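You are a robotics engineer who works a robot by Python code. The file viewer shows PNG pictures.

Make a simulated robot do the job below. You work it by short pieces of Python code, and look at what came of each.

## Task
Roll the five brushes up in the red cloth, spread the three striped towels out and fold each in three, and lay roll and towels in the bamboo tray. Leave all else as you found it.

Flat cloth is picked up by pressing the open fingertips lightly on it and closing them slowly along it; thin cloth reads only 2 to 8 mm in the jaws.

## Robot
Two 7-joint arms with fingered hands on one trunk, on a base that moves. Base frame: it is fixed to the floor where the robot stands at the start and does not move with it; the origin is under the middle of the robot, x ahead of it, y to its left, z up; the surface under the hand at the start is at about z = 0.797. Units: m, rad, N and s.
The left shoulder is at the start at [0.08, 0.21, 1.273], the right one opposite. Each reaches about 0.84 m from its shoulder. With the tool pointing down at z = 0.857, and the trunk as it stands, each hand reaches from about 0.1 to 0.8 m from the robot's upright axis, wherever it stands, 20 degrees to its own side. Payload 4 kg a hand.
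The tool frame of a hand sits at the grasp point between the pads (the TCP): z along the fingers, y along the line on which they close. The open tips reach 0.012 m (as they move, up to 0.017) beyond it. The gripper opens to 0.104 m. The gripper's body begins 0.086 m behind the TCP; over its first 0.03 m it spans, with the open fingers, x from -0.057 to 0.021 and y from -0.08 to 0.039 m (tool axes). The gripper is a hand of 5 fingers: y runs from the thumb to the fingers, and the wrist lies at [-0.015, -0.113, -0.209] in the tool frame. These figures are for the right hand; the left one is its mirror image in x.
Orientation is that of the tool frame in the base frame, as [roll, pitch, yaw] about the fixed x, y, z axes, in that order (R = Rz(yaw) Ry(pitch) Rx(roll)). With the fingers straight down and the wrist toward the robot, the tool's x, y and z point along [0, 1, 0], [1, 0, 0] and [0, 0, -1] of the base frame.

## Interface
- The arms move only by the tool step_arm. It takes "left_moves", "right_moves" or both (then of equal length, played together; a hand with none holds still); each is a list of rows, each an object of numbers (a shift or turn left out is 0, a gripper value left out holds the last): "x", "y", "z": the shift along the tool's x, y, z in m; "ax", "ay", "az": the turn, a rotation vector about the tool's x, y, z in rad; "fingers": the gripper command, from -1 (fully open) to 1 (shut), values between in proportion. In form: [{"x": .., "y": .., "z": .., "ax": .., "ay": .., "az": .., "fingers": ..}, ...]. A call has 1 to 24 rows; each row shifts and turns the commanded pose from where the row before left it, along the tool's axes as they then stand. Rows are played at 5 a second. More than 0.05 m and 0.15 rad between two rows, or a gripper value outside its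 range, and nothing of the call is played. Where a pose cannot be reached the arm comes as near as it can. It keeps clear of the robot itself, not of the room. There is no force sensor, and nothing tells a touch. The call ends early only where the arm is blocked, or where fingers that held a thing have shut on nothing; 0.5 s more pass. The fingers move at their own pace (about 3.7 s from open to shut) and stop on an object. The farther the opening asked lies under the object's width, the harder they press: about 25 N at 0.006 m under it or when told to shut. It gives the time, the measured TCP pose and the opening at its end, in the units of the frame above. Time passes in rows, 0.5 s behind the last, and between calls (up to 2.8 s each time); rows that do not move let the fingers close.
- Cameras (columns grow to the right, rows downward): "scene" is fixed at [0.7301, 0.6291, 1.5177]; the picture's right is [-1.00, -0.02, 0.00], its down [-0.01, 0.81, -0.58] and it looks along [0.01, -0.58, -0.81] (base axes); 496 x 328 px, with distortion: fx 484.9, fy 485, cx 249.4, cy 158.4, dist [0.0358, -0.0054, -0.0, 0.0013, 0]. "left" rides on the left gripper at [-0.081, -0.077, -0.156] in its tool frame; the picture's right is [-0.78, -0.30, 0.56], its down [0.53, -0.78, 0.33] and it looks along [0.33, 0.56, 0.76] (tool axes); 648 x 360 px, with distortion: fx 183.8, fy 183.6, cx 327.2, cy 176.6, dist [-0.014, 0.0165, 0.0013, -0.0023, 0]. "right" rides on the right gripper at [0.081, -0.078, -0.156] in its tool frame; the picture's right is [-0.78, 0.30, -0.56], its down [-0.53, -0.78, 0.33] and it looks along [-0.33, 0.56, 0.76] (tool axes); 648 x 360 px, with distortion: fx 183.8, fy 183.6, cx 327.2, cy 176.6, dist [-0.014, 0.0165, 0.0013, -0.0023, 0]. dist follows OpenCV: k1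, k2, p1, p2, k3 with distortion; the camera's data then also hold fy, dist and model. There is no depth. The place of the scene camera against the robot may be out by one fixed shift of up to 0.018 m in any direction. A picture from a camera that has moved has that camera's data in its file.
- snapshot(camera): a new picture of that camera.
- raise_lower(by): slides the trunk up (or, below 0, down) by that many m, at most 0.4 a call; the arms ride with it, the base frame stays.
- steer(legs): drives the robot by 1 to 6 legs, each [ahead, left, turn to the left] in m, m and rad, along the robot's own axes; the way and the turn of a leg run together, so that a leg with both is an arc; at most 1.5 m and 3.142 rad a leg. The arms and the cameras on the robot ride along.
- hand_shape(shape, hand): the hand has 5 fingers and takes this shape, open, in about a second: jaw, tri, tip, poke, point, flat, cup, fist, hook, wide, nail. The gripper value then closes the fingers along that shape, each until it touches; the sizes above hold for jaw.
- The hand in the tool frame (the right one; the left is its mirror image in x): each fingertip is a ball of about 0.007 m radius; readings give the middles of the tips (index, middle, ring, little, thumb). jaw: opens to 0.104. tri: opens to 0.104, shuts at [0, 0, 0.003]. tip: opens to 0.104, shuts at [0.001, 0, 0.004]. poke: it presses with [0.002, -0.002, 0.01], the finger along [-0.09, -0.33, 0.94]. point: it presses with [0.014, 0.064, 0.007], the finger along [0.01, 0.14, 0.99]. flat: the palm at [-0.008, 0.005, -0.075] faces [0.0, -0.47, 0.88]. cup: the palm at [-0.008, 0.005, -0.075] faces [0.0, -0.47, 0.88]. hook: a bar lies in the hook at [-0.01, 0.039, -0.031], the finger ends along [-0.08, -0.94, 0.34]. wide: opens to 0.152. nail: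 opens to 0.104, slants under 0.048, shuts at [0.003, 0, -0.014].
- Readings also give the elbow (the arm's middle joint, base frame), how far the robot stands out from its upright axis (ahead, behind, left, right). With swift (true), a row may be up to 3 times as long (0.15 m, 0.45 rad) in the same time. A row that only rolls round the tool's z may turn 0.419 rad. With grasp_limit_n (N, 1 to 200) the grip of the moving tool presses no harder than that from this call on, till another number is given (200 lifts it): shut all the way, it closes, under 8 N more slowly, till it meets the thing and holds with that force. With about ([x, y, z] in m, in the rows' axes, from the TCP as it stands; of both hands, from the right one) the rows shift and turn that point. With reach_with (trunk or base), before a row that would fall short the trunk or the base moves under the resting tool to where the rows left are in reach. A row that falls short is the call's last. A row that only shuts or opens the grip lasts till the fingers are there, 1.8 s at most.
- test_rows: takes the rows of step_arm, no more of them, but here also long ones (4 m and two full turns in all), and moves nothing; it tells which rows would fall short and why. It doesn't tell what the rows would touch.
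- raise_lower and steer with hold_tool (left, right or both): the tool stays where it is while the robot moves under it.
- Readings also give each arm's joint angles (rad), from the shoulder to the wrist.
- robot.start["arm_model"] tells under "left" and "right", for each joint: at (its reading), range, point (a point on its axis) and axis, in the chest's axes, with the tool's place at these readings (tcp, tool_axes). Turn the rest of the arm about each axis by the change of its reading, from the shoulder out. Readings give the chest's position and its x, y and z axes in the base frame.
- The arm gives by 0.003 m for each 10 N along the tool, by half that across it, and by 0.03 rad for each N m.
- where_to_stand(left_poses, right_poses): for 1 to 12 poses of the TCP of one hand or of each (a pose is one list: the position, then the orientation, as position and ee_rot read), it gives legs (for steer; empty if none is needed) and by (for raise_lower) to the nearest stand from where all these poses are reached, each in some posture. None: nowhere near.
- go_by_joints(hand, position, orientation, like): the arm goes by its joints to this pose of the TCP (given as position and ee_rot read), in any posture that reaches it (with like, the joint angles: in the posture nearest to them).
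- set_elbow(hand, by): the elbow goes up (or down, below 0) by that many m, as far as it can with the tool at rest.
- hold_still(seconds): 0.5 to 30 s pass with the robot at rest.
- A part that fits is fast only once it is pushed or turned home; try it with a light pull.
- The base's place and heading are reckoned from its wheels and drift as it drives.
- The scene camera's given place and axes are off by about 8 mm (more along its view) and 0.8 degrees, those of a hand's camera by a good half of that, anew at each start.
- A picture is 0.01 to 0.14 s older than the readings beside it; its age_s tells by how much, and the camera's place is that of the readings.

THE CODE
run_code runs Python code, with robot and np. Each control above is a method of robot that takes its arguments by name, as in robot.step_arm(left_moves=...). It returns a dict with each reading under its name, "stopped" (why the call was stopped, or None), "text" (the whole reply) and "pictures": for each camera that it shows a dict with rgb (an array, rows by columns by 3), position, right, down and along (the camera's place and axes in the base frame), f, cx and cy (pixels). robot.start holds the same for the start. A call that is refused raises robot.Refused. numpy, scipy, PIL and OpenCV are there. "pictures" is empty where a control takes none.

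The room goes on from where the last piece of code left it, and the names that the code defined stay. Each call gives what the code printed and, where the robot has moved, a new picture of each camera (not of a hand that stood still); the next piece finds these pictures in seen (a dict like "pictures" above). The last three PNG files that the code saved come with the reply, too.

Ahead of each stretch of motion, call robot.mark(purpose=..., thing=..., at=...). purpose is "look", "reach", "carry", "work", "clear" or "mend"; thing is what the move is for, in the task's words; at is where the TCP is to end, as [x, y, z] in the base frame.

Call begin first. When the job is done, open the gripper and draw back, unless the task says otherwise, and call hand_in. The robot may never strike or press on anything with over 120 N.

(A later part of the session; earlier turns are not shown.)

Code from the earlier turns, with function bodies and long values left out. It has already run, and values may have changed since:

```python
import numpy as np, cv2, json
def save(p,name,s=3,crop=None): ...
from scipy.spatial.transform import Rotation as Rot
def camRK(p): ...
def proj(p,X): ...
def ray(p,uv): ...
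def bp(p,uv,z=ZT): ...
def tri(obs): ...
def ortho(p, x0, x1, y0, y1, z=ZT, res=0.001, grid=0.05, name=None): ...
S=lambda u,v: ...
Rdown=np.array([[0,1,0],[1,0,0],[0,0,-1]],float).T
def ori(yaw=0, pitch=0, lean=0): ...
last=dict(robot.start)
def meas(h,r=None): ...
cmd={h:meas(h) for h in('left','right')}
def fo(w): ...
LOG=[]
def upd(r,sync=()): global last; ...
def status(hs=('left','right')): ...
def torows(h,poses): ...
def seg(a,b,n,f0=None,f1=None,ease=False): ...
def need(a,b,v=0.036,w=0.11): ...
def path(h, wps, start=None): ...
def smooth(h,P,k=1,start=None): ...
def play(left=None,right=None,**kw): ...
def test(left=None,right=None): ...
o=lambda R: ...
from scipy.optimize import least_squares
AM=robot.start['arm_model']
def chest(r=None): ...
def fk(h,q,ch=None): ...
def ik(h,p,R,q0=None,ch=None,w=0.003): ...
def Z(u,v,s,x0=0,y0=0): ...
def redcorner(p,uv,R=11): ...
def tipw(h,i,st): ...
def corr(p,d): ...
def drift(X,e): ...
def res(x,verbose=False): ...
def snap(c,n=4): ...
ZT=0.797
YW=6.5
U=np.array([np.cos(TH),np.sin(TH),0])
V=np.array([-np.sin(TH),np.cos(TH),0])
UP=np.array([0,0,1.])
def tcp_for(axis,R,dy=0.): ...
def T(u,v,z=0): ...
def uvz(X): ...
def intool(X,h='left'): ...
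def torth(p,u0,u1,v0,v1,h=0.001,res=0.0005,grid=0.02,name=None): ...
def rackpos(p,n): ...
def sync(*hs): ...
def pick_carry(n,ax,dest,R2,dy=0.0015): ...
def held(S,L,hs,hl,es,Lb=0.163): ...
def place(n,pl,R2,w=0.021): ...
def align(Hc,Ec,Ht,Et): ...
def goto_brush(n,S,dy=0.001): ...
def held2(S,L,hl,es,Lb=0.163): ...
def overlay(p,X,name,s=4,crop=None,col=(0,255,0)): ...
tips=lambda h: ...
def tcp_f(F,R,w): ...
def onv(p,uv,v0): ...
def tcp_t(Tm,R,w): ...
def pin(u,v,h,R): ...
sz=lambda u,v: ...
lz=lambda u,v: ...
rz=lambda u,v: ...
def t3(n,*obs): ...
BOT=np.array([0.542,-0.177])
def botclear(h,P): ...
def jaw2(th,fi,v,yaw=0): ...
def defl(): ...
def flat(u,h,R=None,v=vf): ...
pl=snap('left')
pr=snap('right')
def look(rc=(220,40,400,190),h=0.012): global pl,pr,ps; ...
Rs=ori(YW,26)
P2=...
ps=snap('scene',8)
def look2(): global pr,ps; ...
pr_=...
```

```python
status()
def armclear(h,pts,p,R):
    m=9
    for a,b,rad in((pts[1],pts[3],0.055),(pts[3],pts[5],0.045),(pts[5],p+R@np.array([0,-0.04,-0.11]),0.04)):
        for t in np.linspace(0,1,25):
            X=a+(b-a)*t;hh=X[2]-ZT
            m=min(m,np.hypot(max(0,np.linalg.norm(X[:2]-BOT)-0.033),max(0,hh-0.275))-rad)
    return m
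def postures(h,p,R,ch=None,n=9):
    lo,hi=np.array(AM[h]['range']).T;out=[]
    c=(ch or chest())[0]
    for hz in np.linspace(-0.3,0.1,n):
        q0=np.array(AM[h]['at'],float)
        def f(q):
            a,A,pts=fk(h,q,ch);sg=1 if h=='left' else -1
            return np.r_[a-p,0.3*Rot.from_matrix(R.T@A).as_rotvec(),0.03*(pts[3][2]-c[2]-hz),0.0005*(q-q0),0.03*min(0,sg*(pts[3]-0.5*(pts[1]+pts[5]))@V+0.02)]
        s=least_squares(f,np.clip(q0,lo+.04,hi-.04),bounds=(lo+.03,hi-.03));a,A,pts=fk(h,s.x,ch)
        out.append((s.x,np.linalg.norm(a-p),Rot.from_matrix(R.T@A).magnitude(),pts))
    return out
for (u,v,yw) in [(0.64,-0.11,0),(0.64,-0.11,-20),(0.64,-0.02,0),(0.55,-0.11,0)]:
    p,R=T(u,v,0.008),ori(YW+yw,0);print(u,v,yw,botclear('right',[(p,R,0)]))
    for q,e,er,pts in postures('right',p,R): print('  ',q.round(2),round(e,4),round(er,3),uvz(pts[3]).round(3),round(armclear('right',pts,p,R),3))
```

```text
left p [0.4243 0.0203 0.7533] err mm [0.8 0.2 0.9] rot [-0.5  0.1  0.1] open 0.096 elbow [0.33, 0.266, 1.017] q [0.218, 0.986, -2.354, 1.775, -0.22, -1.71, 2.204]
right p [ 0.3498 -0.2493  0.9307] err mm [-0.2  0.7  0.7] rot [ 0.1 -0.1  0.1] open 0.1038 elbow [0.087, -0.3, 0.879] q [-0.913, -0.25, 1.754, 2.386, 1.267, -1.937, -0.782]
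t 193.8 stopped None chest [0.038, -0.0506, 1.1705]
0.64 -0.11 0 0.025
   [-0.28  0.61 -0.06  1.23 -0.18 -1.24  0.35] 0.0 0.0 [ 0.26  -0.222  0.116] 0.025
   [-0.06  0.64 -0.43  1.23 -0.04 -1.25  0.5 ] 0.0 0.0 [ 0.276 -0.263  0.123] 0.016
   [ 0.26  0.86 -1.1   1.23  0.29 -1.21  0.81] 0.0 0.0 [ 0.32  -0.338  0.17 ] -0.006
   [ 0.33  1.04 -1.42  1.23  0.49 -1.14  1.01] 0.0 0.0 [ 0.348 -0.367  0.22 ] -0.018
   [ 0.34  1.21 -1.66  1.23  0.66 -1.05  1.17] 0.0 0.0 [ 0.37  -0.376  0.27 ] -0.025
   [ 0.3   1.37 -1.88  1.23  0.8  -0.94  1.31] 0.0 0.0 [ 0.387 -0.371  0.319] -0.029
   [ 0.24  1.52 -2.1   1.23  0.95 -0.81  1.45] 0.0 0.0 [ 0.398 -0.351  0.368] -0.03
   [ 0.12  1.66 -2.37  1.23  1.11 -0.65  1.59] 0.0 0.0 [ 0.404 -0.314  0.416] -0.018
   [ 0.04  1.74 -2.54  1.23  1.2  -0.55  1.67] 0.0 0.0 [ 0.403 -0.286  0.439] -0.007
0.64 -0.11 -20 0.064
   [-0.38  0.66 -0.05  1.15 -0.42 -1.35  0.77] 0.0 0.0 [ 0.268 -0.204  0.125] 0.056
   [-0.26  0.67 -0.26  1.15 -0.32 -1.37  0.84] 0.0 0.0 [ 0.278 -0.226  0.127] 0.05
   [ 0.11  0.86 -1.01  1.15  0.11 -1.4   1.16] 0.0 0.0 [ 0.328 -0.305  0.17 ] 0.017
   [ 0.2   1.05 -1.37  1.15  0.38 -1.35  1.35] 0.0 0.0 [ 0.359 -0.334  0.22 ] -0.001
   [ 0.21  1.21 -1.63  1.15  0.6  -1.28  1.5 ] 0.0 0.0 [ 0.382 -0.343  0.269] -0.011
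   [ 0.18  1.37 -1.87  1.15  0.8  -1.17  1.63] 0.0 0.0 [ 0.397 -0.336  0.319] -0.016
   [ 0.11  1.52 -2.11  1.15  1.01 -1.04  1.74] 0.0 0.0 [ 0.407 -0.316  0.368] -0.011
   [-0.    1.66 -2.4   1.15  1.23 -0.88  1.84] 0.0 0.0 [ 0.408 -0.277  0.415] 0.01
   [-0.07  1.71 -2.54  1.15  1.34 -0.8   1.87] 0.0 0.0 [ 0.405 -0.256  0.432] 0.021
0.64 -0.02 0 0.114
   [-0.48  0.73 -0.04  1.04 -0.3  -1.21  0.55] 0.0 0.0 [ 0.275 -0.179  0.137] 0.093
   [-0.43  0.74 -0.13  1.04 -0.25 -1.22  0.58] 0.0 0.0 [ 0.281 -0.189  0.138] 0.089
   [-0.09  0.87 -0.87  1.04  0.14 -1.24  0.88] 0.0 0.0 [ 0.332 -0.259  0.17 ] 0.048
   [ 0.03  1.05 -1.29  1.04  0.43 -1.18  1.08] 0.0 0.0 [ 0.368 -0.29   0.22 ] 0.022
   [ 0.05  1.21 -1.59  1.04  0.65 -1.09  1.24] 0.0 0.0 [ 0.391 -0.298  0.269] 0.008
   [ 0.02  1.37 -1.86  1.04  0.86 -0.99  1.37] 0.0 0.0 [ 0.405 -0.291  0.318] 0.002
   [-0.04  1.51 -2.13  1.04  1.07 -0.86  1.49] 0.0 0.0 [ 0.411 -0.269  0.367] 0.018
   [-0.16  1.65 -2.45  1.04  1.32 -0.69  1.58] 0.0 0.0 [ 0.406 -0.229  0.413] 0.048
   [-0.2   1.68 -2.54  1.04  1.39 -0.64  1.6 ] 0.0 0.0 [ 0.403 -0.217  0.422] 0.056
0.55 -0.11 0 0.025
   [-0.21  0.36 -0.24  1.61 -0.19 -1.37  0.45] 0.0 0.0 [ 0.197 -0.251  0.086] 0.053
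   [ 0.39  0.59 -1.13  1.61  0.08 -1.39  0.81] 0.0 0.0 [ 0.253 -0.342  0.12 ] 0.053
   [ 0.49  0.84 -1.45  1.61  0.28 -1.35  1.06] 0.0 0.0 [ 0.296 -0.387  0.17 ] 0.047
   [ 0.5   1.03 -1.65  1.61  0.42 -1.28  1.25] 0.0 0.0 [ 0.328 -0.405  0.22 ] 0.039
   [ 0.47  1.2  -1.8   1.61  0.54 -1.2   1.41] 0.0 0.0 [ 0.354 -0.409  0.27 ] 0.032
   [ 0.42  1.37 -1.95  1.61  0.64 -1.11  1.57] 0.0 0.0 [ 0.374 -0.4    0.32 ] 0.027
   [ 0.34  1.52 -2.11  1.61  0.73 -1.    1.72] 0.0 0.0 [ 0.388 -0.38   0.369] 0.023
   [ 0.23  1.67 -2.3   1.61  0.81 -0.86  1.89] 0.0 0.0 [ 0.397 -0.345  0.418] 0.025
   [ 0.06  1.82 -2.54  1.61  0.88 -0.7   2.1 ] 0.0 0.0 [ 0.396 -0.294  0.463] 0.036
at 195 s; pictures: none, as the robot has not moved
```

```python
def jawp(th,yaw,w,hth,hf):
    # thumb tip at table point th=(u,v); fingers ahead along yaw (table frame), opening w
    D=w+0.0146;ph=np.degrees(np.arcsin(np.clip((hf-hth+0.001)/max(D,0.03),-1,1)))
    R=ori(YW+yaw,ph);return (tcp_t(T(th[0],th[1],hth),R,w),R,fo(w))
def dirv(yaw): return np.array([np.cos(np.radians(yaw)),np.sin(np.radians(yaw))])
W0=0.038
yl,yr=-42,-18
thL=np.array([0.675,0.036])-dirv(yl)*(W0+0.0146);thR=np.array([0.648,-0.132])-dirv(yr)*(W0+0.0146)
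print(thL,thR)
GL=jawp(thL,yl,W0,0.0075,0.0052);GR=jawp(thR,yr,W0,0.0075,0.0052)
PL0=path('left',[(flat(0.512,0.045,Rs),Rs,None,2),(flat(0.56,0.115,ori(YW-8,14),0.01),ori(YW-8,14),None,3)])
PL1=path('left',[(GL[0]+UP*0.06-U*0.03+V*0.01,ori(YW+yl+6,3),W0,7),(GL[0]+UP*0.022,GL[1],W0,2)],start=PL0[-1][:2])
PR1=path('right',[(T(0.37,-0.16,0.10),ori(YW+8,8),W0,6),(T(0.46,-0.10,0.085),ori(YW+yr,4),W0,4)])
PR2=path('right',[(GR[0]+UP*0.05-U*0.03+V*0.01,GR[1],W0,4),(GR[0]+UP*0.022,GR[1],W0,2)],start=PR1[-1][:2])
print(botclear('right',PR1),botclear('right',PR2),botclear('left',PL0+PL1))
hold=[(cmd['right'][0],cmd['right'][1],None)]*len(PL0)
test(left=PL0+PL1,right=hold+PR1+PR2)
q=None
for p,R,_ in PR1+PR2:
    q,e,er,pts=ik('right',p,R,q);print(uvz(p).round(3),uvz(pts[3]).round(3),round(armclear('right',pts,p,R),3),round(e,4),q.round(2))
```

```text
[0.6359 0.0712] [ 0.598  -0.1157]
0.044 0.032 0.171
right hand would fall short: row 8, 9, 10, 11, 12, 13, 14, 15 (row 8: the arm would meet the robot's body; short by 0.024 m and 0.105 rad; another posture of the arm reaches the last pose; with reach_with the robot looks for a place from which the rows are in reach)
left fingertips at the last pose, as now bent (base frame): [[0.718, 0.062, 0.853], [0.738, 0.074, 0.847], [0.745, 0.097, 0.852], [0.74, 0.127, 0.865], [0.668, 0.061, 0.876]]
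right fingertips at the last pose, as now bent (base frame): [[0.692, -0.058, 0.825], [0.689, -0.075, 0.824], [0.686, -0.091, 0.828], [0.681, -0.106, 0.847], [0.576, -0.04, 0.829]]
[ 0.328 -0.267  0.128] [ 0.019 -0.315  0.091] 0.175 0.0001 [-0.69 -0.33  1.35  2.46  1.13 -1.73 -0.65]
[ 0.336 -0.245  0.122] [-0.003 -0.328  0.102] 0.163 0.0001 [-0.64 -0.41  1.08  2.52  0.93 -1.54 -0.48]
[ 0.345 -0.224  0.116] [-0.002 -0.338  0.104] 0.154 0.005 [-0.69 -0.42  0.88  2.54  0.66 -1.44 -0.27]
[ 0.353 -0.203  0.111] [ 0.013 -0.345  0.1  ] 0.147 0.0063 [-0.79 -0.38  0.69  2.54  0.33 -1.41 -0.02]
[ 0.362 -0.181  0.106] [ 0.034 -0.343  0.093] 0.142 0.0 [-0.88 -0.31  0.52  2.53  0.01 -1.46  0.21]
[ 0.37 -0.16  0.1 ] [ 0.059 -0.326  0.083] 0.141 0.0 [-0.97 -0.21  0.41  2.46 -0.24 -1.55  0.38]
[ 0.392 -0.145  0.096] [ 0.086 -0.289  0.075] 0.128 0.0 [-1.   -0.05  0.38  2.35 -0.38 -1.63  0.44]
[ 0.415 -0.13   0.092] [ 0.108 -0.255  0.073] 0.117 0.0 [-1.01  0.09  0.37  2.22 -0.5  -1.67  0.51]
[ 0.438 -0.115  0.089] [ 0.128 -0.223  0.076] 0.112 0.0 [-1.01  0.21  0.36  2.09 -0.6  -1.7   0.58]
[ 0.46  -0.1    0.085] [ 0.147 -0.195  0.083] 0.111 0.0 [-1.01  0.33  0.35  1.94 -0.69 -1.72  0.67]
[ 0.493 -0.104  0.079] [ 0.164 -0.18   0.09 ] 0.09 0.0 [-0.93  0.4   0.39  1.83 -0.65 -1.66  0.61]
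[ 0.527 -0.107  0.072] [ 0.184 -0.167  0.099] 0.074 0.0 [-0.86  0.48  0.41  1.72 -0.62 -1.6   0.56]
[ 0.56  -0.111  0.066] [ 0.206 -0.157  0.11 ] 0.066 0.0 [-0.79  0.56  0.43  1.58 -0.61 -1.54  0.52]
[ 0.594 -0.114  0.06 ] [ 0.23  -0.149  0.123] 0.065 0.0 [-0.71  0.65  0.44  1.44 -0.6  -1.48  0.49]
[ 0.609 -0.119  0.046] [ 0.236 -0.151  0.125] 0.06 0.0 [-0.68  0.66  0.44  1.37 -0.59 -1.42  0.49]
[ 0.624 -0.124  0.032] [ 0.243 -0.153  0.128] 0.053 0.0 [-0.65  0.67  0.45  1.29 -0.59 -1.35  0.49]
at 198 s; pictures: scene
```

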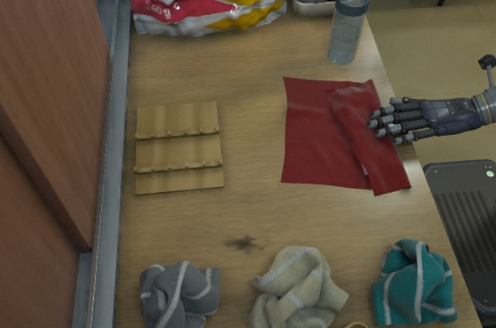

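```python
PR1=path('right',[(T(0.40,-0.165,0.115),ori(YW+32,10),W0,5),(T(0.47,-0.095,0.10),ori(YW+14,8),W0,4),(T(0.53,-0.08,0.085),ori(YW-4,6),W0,4)])
PR1=smooth('right',PR1)
PR2=path('right',[(GR[0]+UP*0.05-U*0.025+V*0.012,GR[1],W0,4),(GR[0]+UP*0.022,GR[1],W0,2)],start=PR1[-1][:2])
print(botclear('right',PR1),botclear('right',PR2))
hold=[(cmd['right'][0],cmd['right'][1],None)]*len(PL0)
test(left=PL0+PL1,right=hold+PR1+PR2)
q=None
for p,R,_ in PR1+PR2:
    q,e,er,pts=ik('right',p,R,q);print(uvz(p).round(3),uvz(pts[3]).round(3),round(armclear('right',pts,p,R),3),round(e,4),q.round(2))
```

```text
0.036 0.042
every row is in reach
left fingertips at the last pose, as now bent (base frame): [[0.718, 0.062, 0.853], [0.739, 0.074, 0.849], [0.745, 0.097, 0.852], [0.74, 0.127, 0.865], [0.668, 0.061, 0.876]]
right fingertips at the last pose, as now bent (base frame): [[0.692, -0.058, 0.825], [0.689, -0.075, 0.824], [0.686, -0.091, 0.828], [0.681, -0.106, 0.847], [0.576, -0.04, 0.829]]
[ 0.336 -0.263  0.129] [ 0.056 -0.298  0.08 ] 0.165 0.0001 [-0.86 -0.2   1.53  2.42  1.1  -1.86 -0.71]
[ 0.352 -0.239  0.126] [ 0.051 -0.306  0.081] 0.145 0.0001 [-0.87 -0.22  1.34  2.44  0.95 -1.73 -0.6 ]
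[ 0.368 -0.214  0.122] [ 0.058 -0.305  0.08 ] 0.126 0.0 [-0.95 -0.19  1.22  2.44  0.76 -1.65 -0.48]
[ 0.384 -0.19   0.119] [ 0.073 -0.294  0.076] 0.111 0.0 [-1.04 -0.12  1.13  2.42  0.56 -1.62 -0.39]
[ 0.4   -0.167  0.115] [ 0.087 -0.273  0.074] 0.099 0.0 [-1.11 -0.03  1.06  2.38  0.38 -1.6  -0.33]
[ 0.418 -0.148  0.111] [ 0.097 -0.253  0.073] 0.092 0.0 [-1.17  0.06  1.    2.32  0.18 -1.57 -0.25]
[ 0.435 -0.13   0.107] [ 0.106 -0.229  0.075] 0.087 0.0 [-1.21  0.15  0.95  2.25  0.01 -1.55 -0.17]
[ 0.452 -0.112  0.104] [ 0.114 -0.206  0.079] 0.087 0.0 [-1.23  0.23  0.9   2.17 -0.15 -1.52 -0.1 ]
[ 0.469 -0.098  0.1  ] [ 0.121 -0.184  0.084] 0.089 0.0 [-1.24  0.31  0.87  2.09 -0.28 -1.48 -0.03]
[ 0.485 -0.091  0.096] [ 0.128 -0.168  0.09 ] 0.089 0.0 [-1.24  0.38  0.85  2.01 -0.38 -1.46  0.03]
[ 0.5   -0.088  0.092] [ 0.135 -0.153  0.095] 0.089 0.0 [-1.22  0.43  0.84  1.94 -0.47 -1.43  0.09]
[ 0.515 -0.084  0.089] [ 0.142 -0.139  0.102] 0.09 0.0 [-1.21  0.49  0.83  1.86 -0.56 -1.41  0.16]
[ 0.53  -0.08   0.085] [ 0.151 -0.126  0.11 ] 0.093 0.0 [-1.18  0.55  0.81  1.77 -0.65 -1.39  0.23]
[ 0.547 -0.088  0.079] [ 0.165 -0.115  0.119] 0.083 0.0 [-1.12  0.6   0.82  1.69 -0.68 -1.38  0.25]
[ 0.564 -0.096  0.072] [ 0.181 -0.106  0.128] 0.076 0.0 [-1.06  0.66  0.82  1.61 -0.72 -1.37  0.27]
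[ 0.581 -0.104  0.066] [ 0.198 -0.099  0.138] 0.071 0.0 [-1.    0.72  0.83  1.51 -0.76 -1.36  0.31]
[ 0.599 -0.112  0.06 ] [ 0.216 -0.095  0.149] 0.068 0.0 [-0.94  0.77  0.83  1.41 -0.8  -1.35  0.35]
[ 0.611 -0.118  0.046] [ 0.223 -0.099  0.15 ] 0.061 0.0 [-0.9   0.77  0.83  1.36 -0.79 -1.3   0.35]
[ 0.624 -0.124  0.032] [ 0.23  -0.103  0.151] 0.054 0.0 [-0.86  0.78  0.84  1.29 -0.78 -1.24  0.35]
at 200 s; pictures: scene
```

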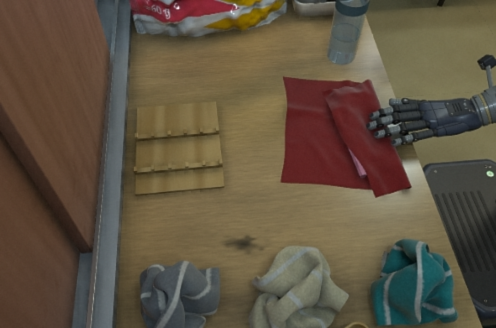

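```python
look2();save(ps,'s.png',7,(280,65,440,200));print(defl())
```

```text
(array([-1.4,  2.2,  0.9, -0.5,  0.6]), array([0.8, 0.2, 0.9]))
at 200 s; pictures: o.png, r.png, s.png
```

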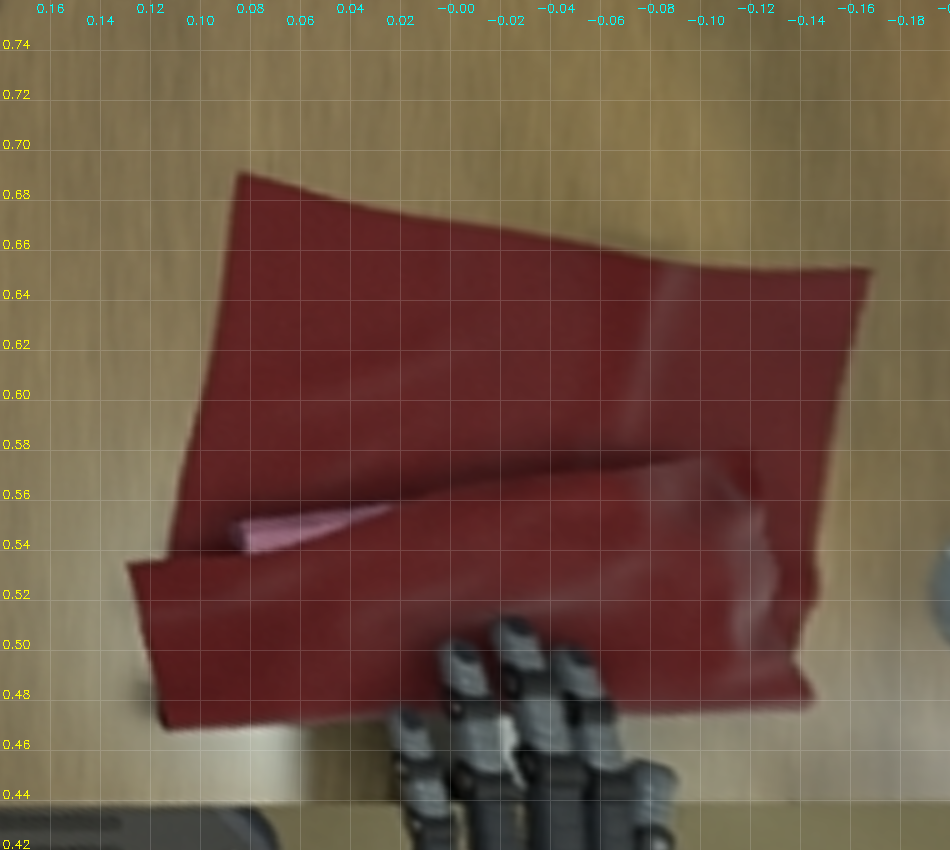

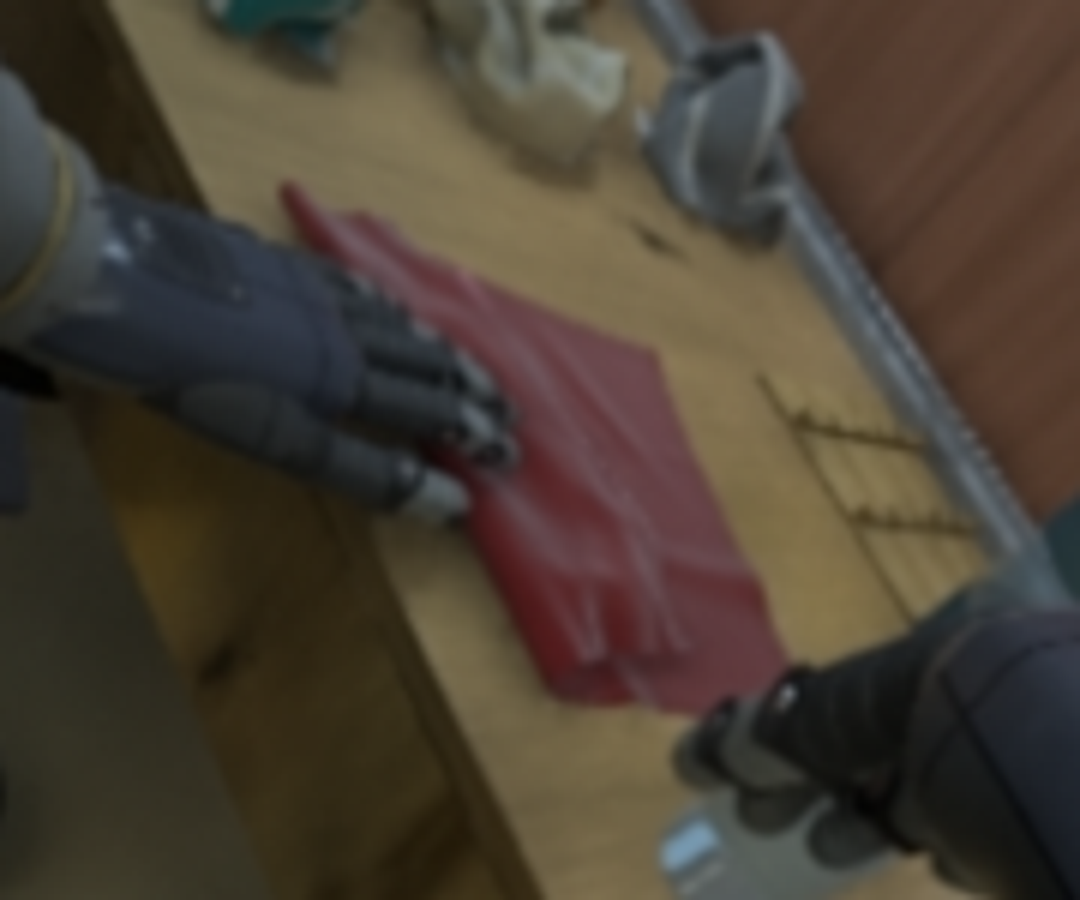

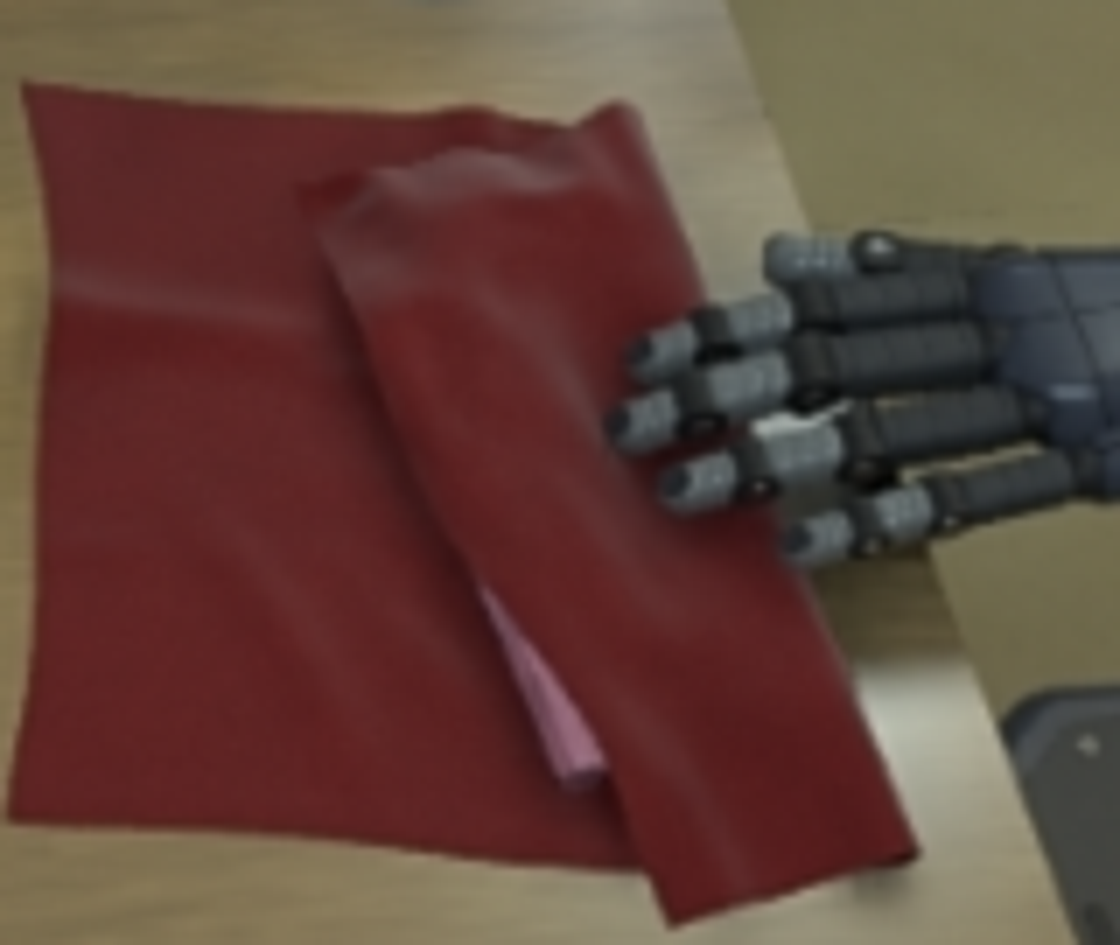

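```python
def jaw3(uth,ufi,hth,hfi,v,yaw):
    w=(ufi-uth)/np.cos(np.radians(yaw))-0.0146
    return jawp((uth,v-np.tan(np.radians(yaw))*(ufi-uth)/2),yaw,w,hth,hfi)
vv=-0.026
A=jaw3(0.465,0.583,0.0115,0.0095,vv,0)
robot.mark(purpose='mend',thing='red cloth with the five brushes',at=[float(x) for x in A[0]])
R1=ori(YW,14)
play(left=path('left',[(flat(0.513,0.04,Rs),Rs,None,2),(flat(0.60,0.125,R1),R1,None,4)]))
upd(robot.hand_shape(shape='jaw',hand='left'))
play(left=path('left',[(A[0]+UP*0.04,A[1],0.1034,3),(A[0],A[1],0.1034,3)]))
print([uvz(x) for x in tips('left')])
P=[jaw3(0.465+0.003*t,0.583-0.040*t,0.0115-0.0015*t,0.0095,vv,-3*t) for t in np.linspace(0,1,8)[1:]]
play(left=P,grasp_limit_n=10)
print([uvz(x) for x in tips('left')],last['left_opening']);look()
```

```text
[array([ 0.5828, -0.0314,  0.0117]), array([ 0.5837, -0.0145,  0.0102]), array([0.5831, 0.002 , 0.0138]), array([0.5821, 0.017 , 0.033 ]), array([ 0.4662, -0.0256,  0.0121])]
[array([ 0.5417, -0.0325,  0.0105]), array([ 0.5451, -0.0161,  0.0114]), array([0.5431, 0.0007, 0.0142]), array([0.5455, 0.0146, 0.0271]), array([ 0.4586, -0.0226,  0.0102])] 0.0747
at 208 s; pictures: scene, left, o.png, l.png, r.png
```

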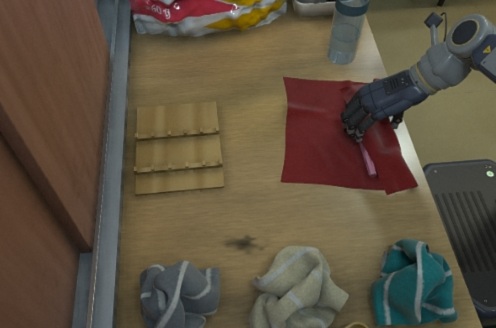

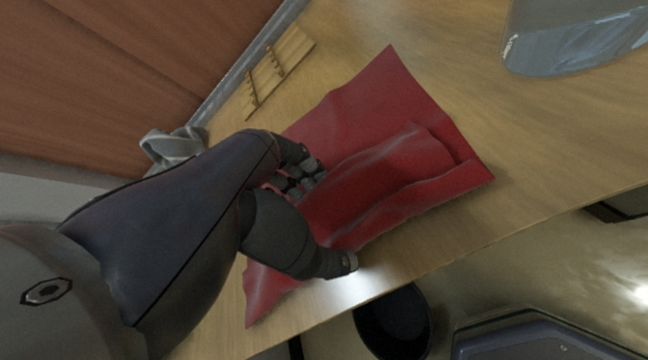

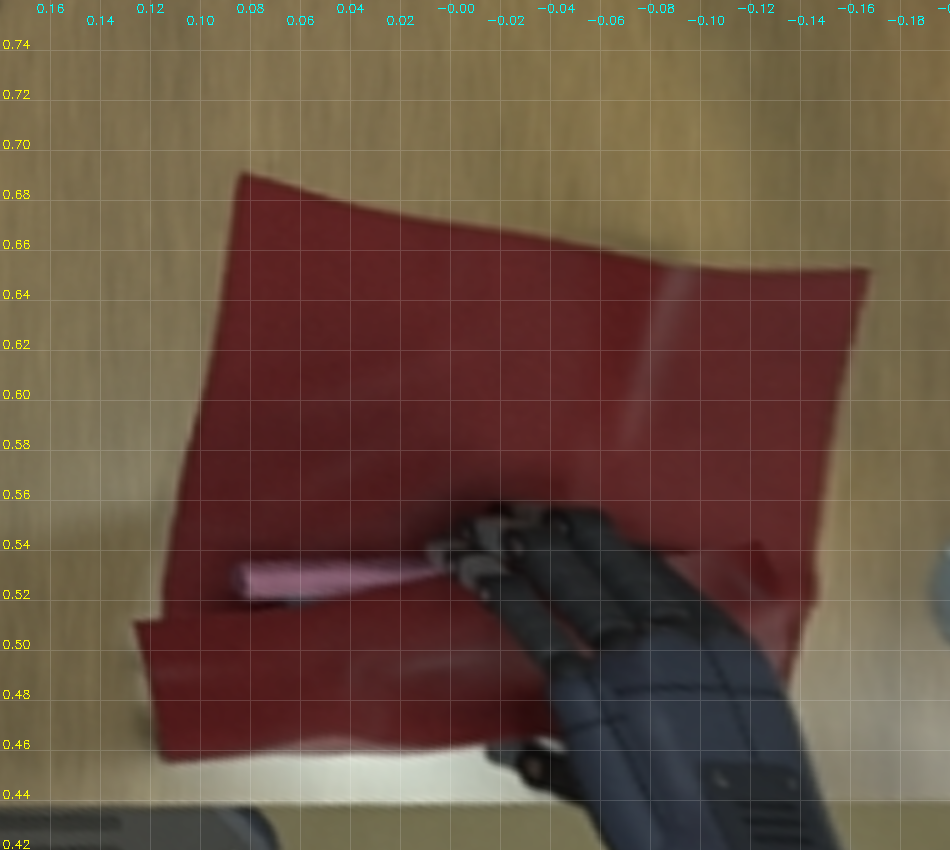

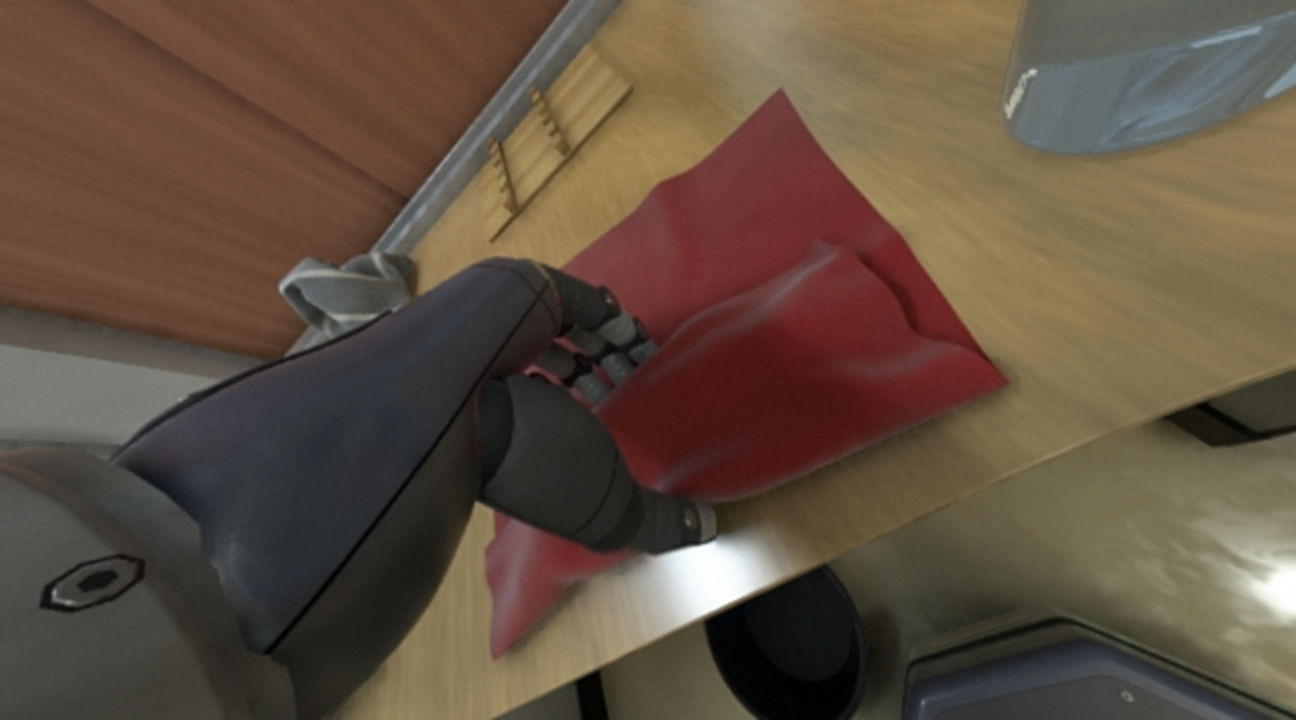

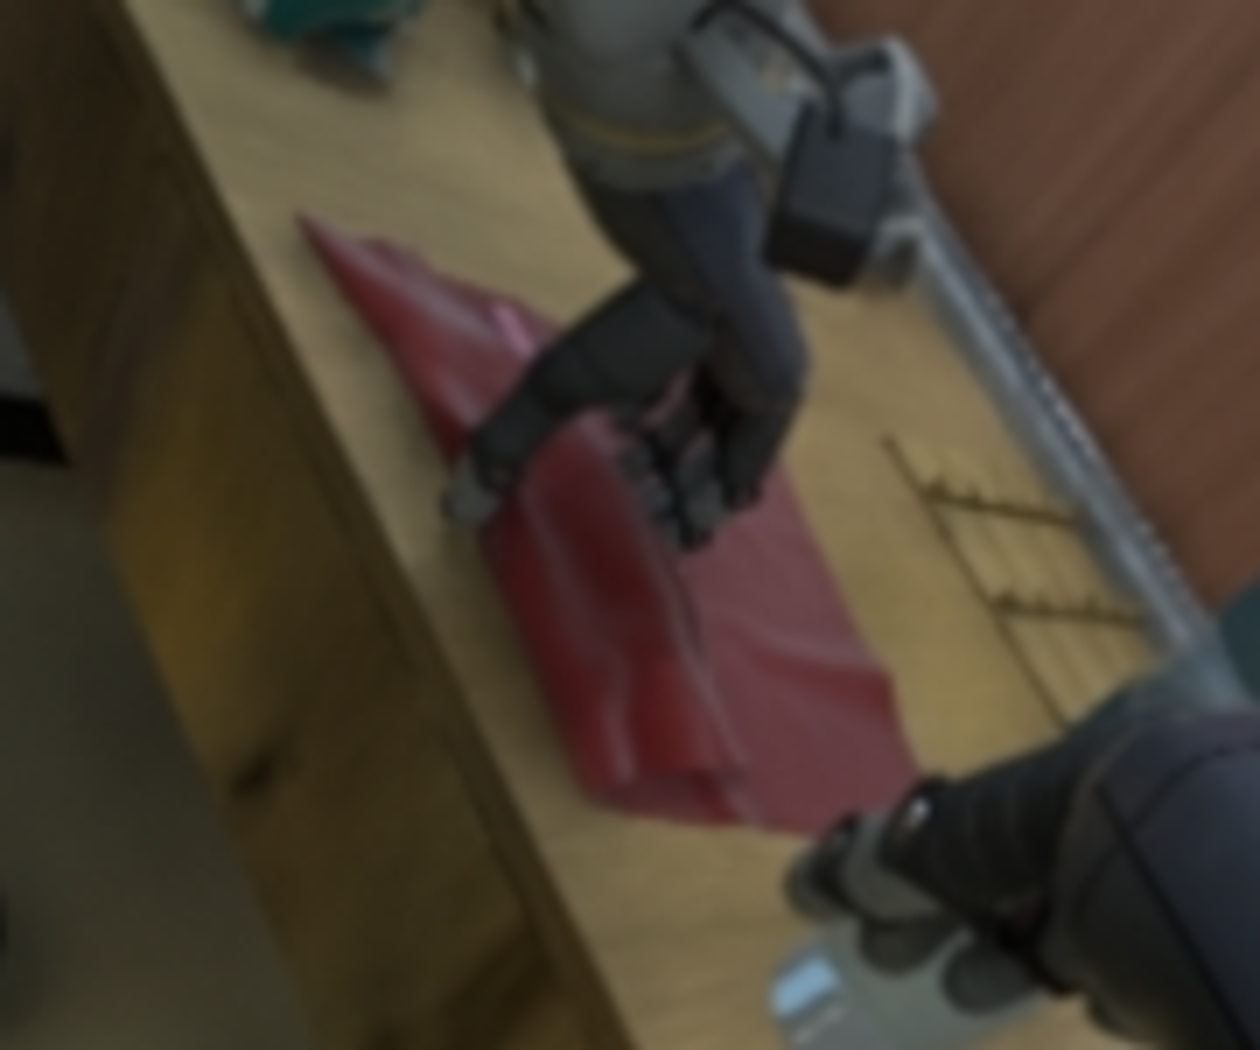

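```python
W=[(0.467,0.013),(0.468,0.016),(0.470,0.018),(0.473,0.0195),(0.476,0.020)]
P=[jaw3(a,0.543,b,0.0095,vv,-3) for a,b in W]
robot.mark(purpose='work',thing='red cloth with the five brushes',at=[float(x) for x in P[-1][0]])
play(left=P)
print([uvz(x) for x in tips('left')],last['left_opening']);look()
```

```text
[array([ 0.5421, -0.0331,  0.0101]), array([ 0.5431, -0.0167,  0.0102]), array([0.5448, 0.0005, 0.0144]), array([0.5506, 0.0149, 0.0262]), array([ 0.4759, -0.0243,  0.0209])] 0.0531
at 210 s; pictures: scene, left, o.png, l.png, r.png
```

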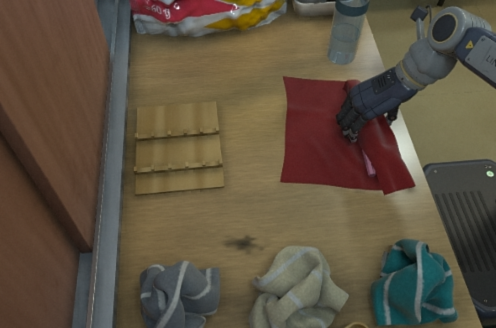

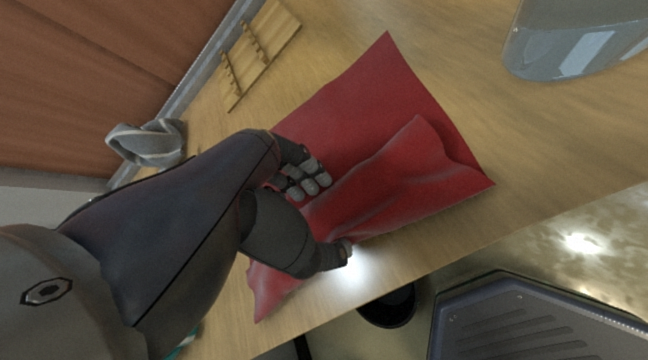

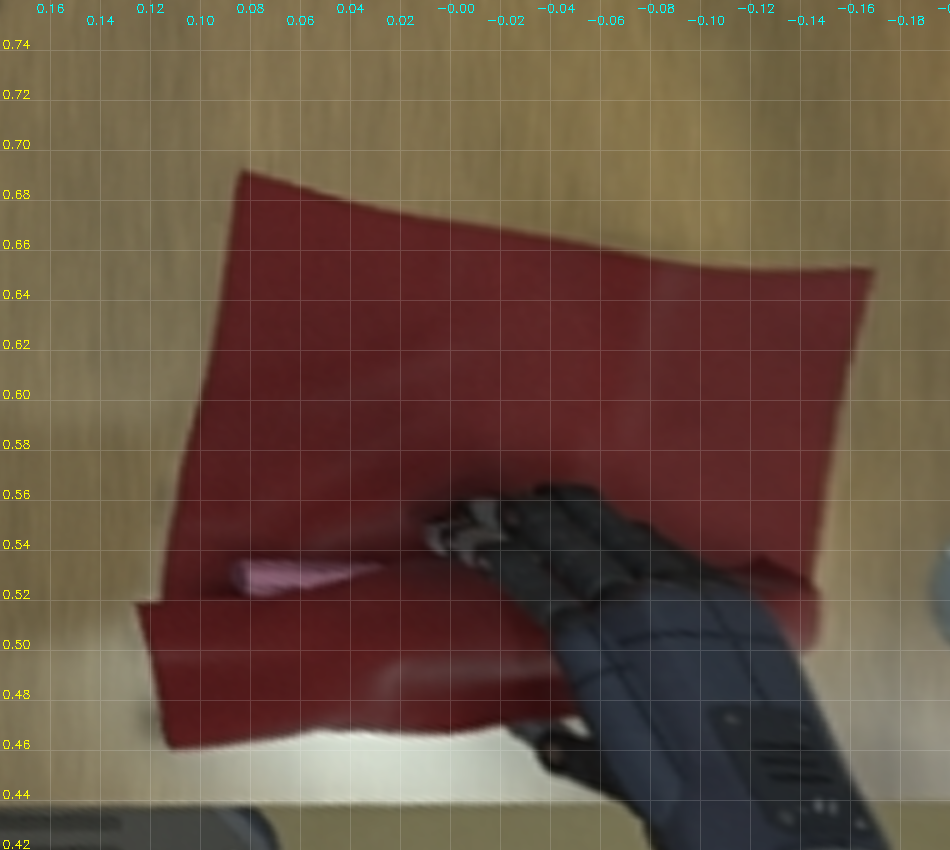

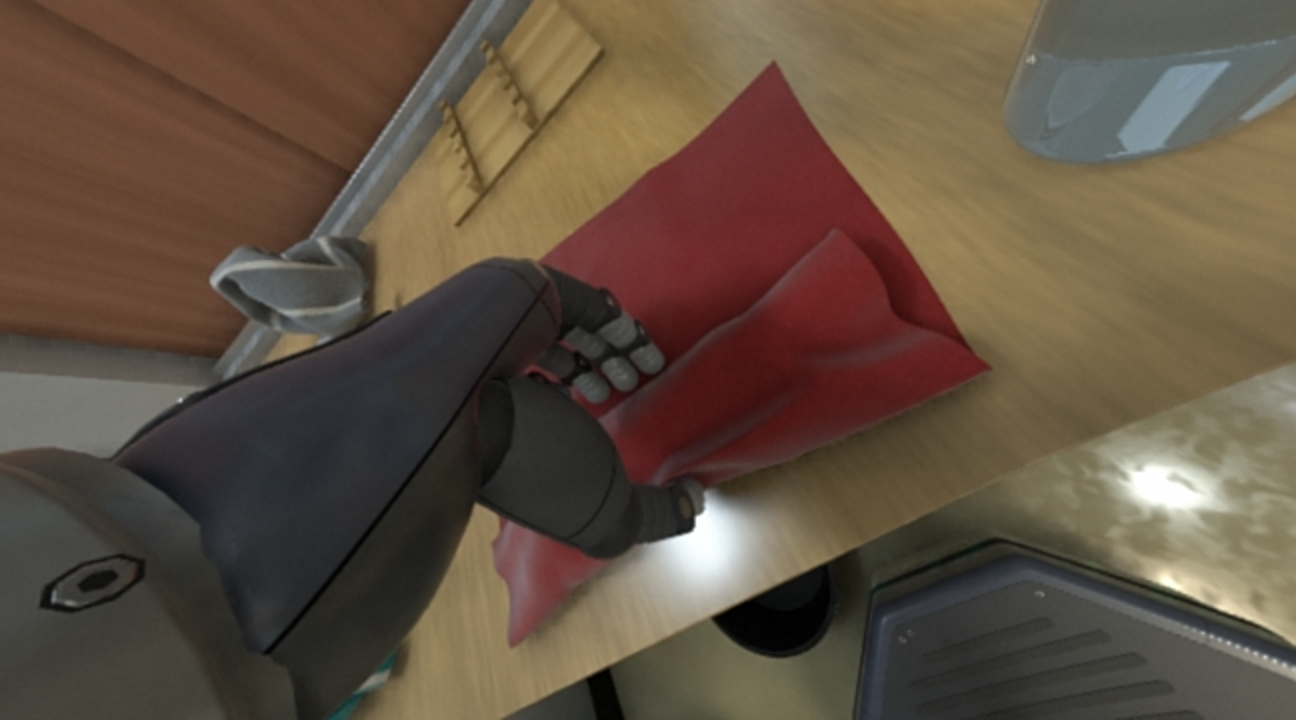

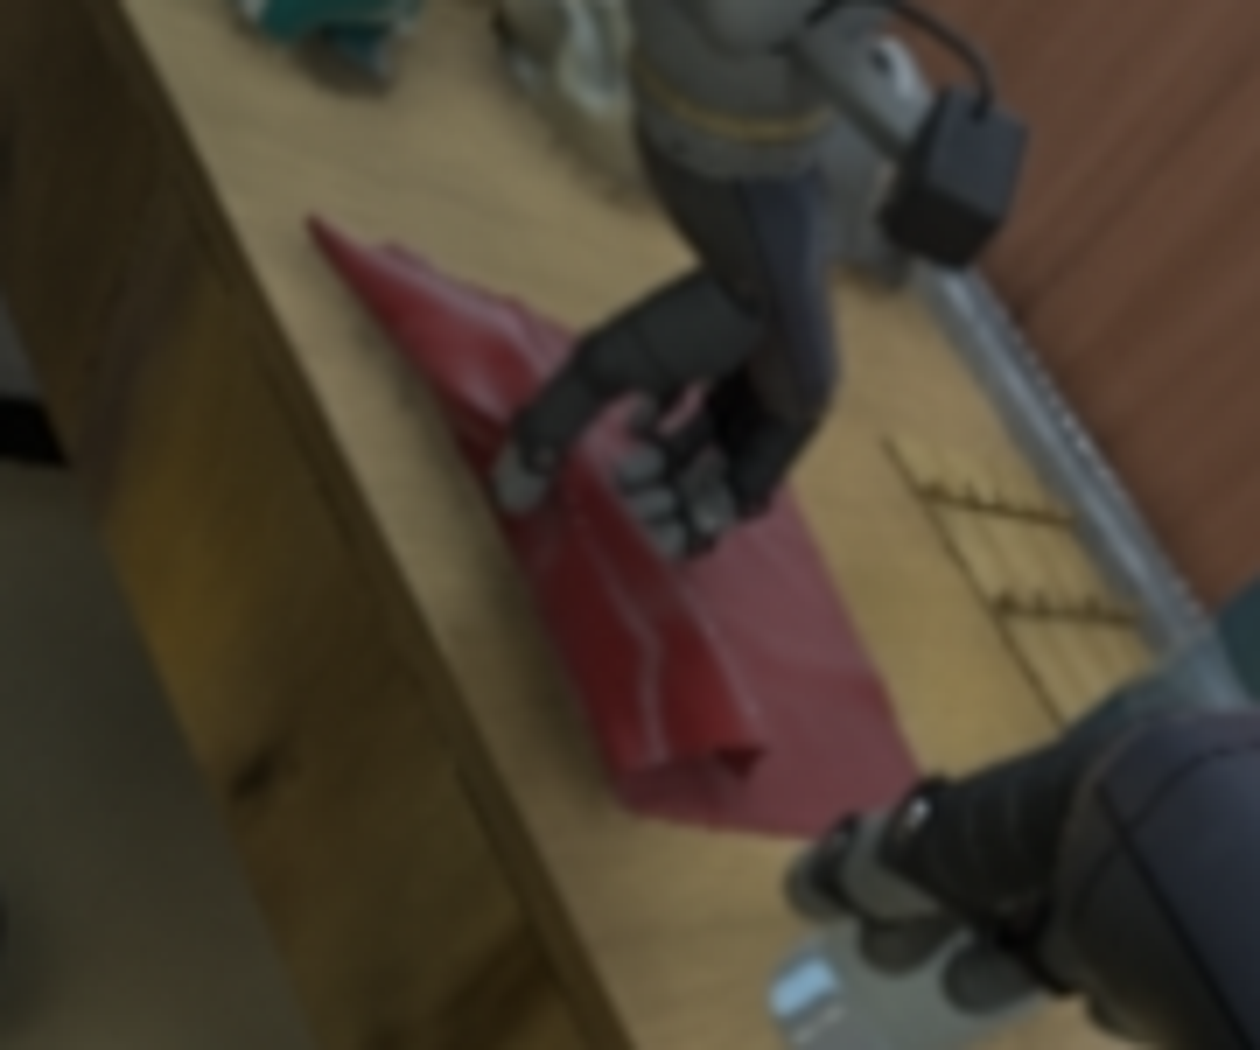

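```python
torth(pl,0.42,0.62,-0.2,0.14,0.006,0.0003,0.02,'o.png');save(pl,'l.png',5,(240,90,510,340));save(ps,'s.png',9,(330,65,440,200))
```

```text
at 210 s; pictures: o.png, l.png, s.png
```

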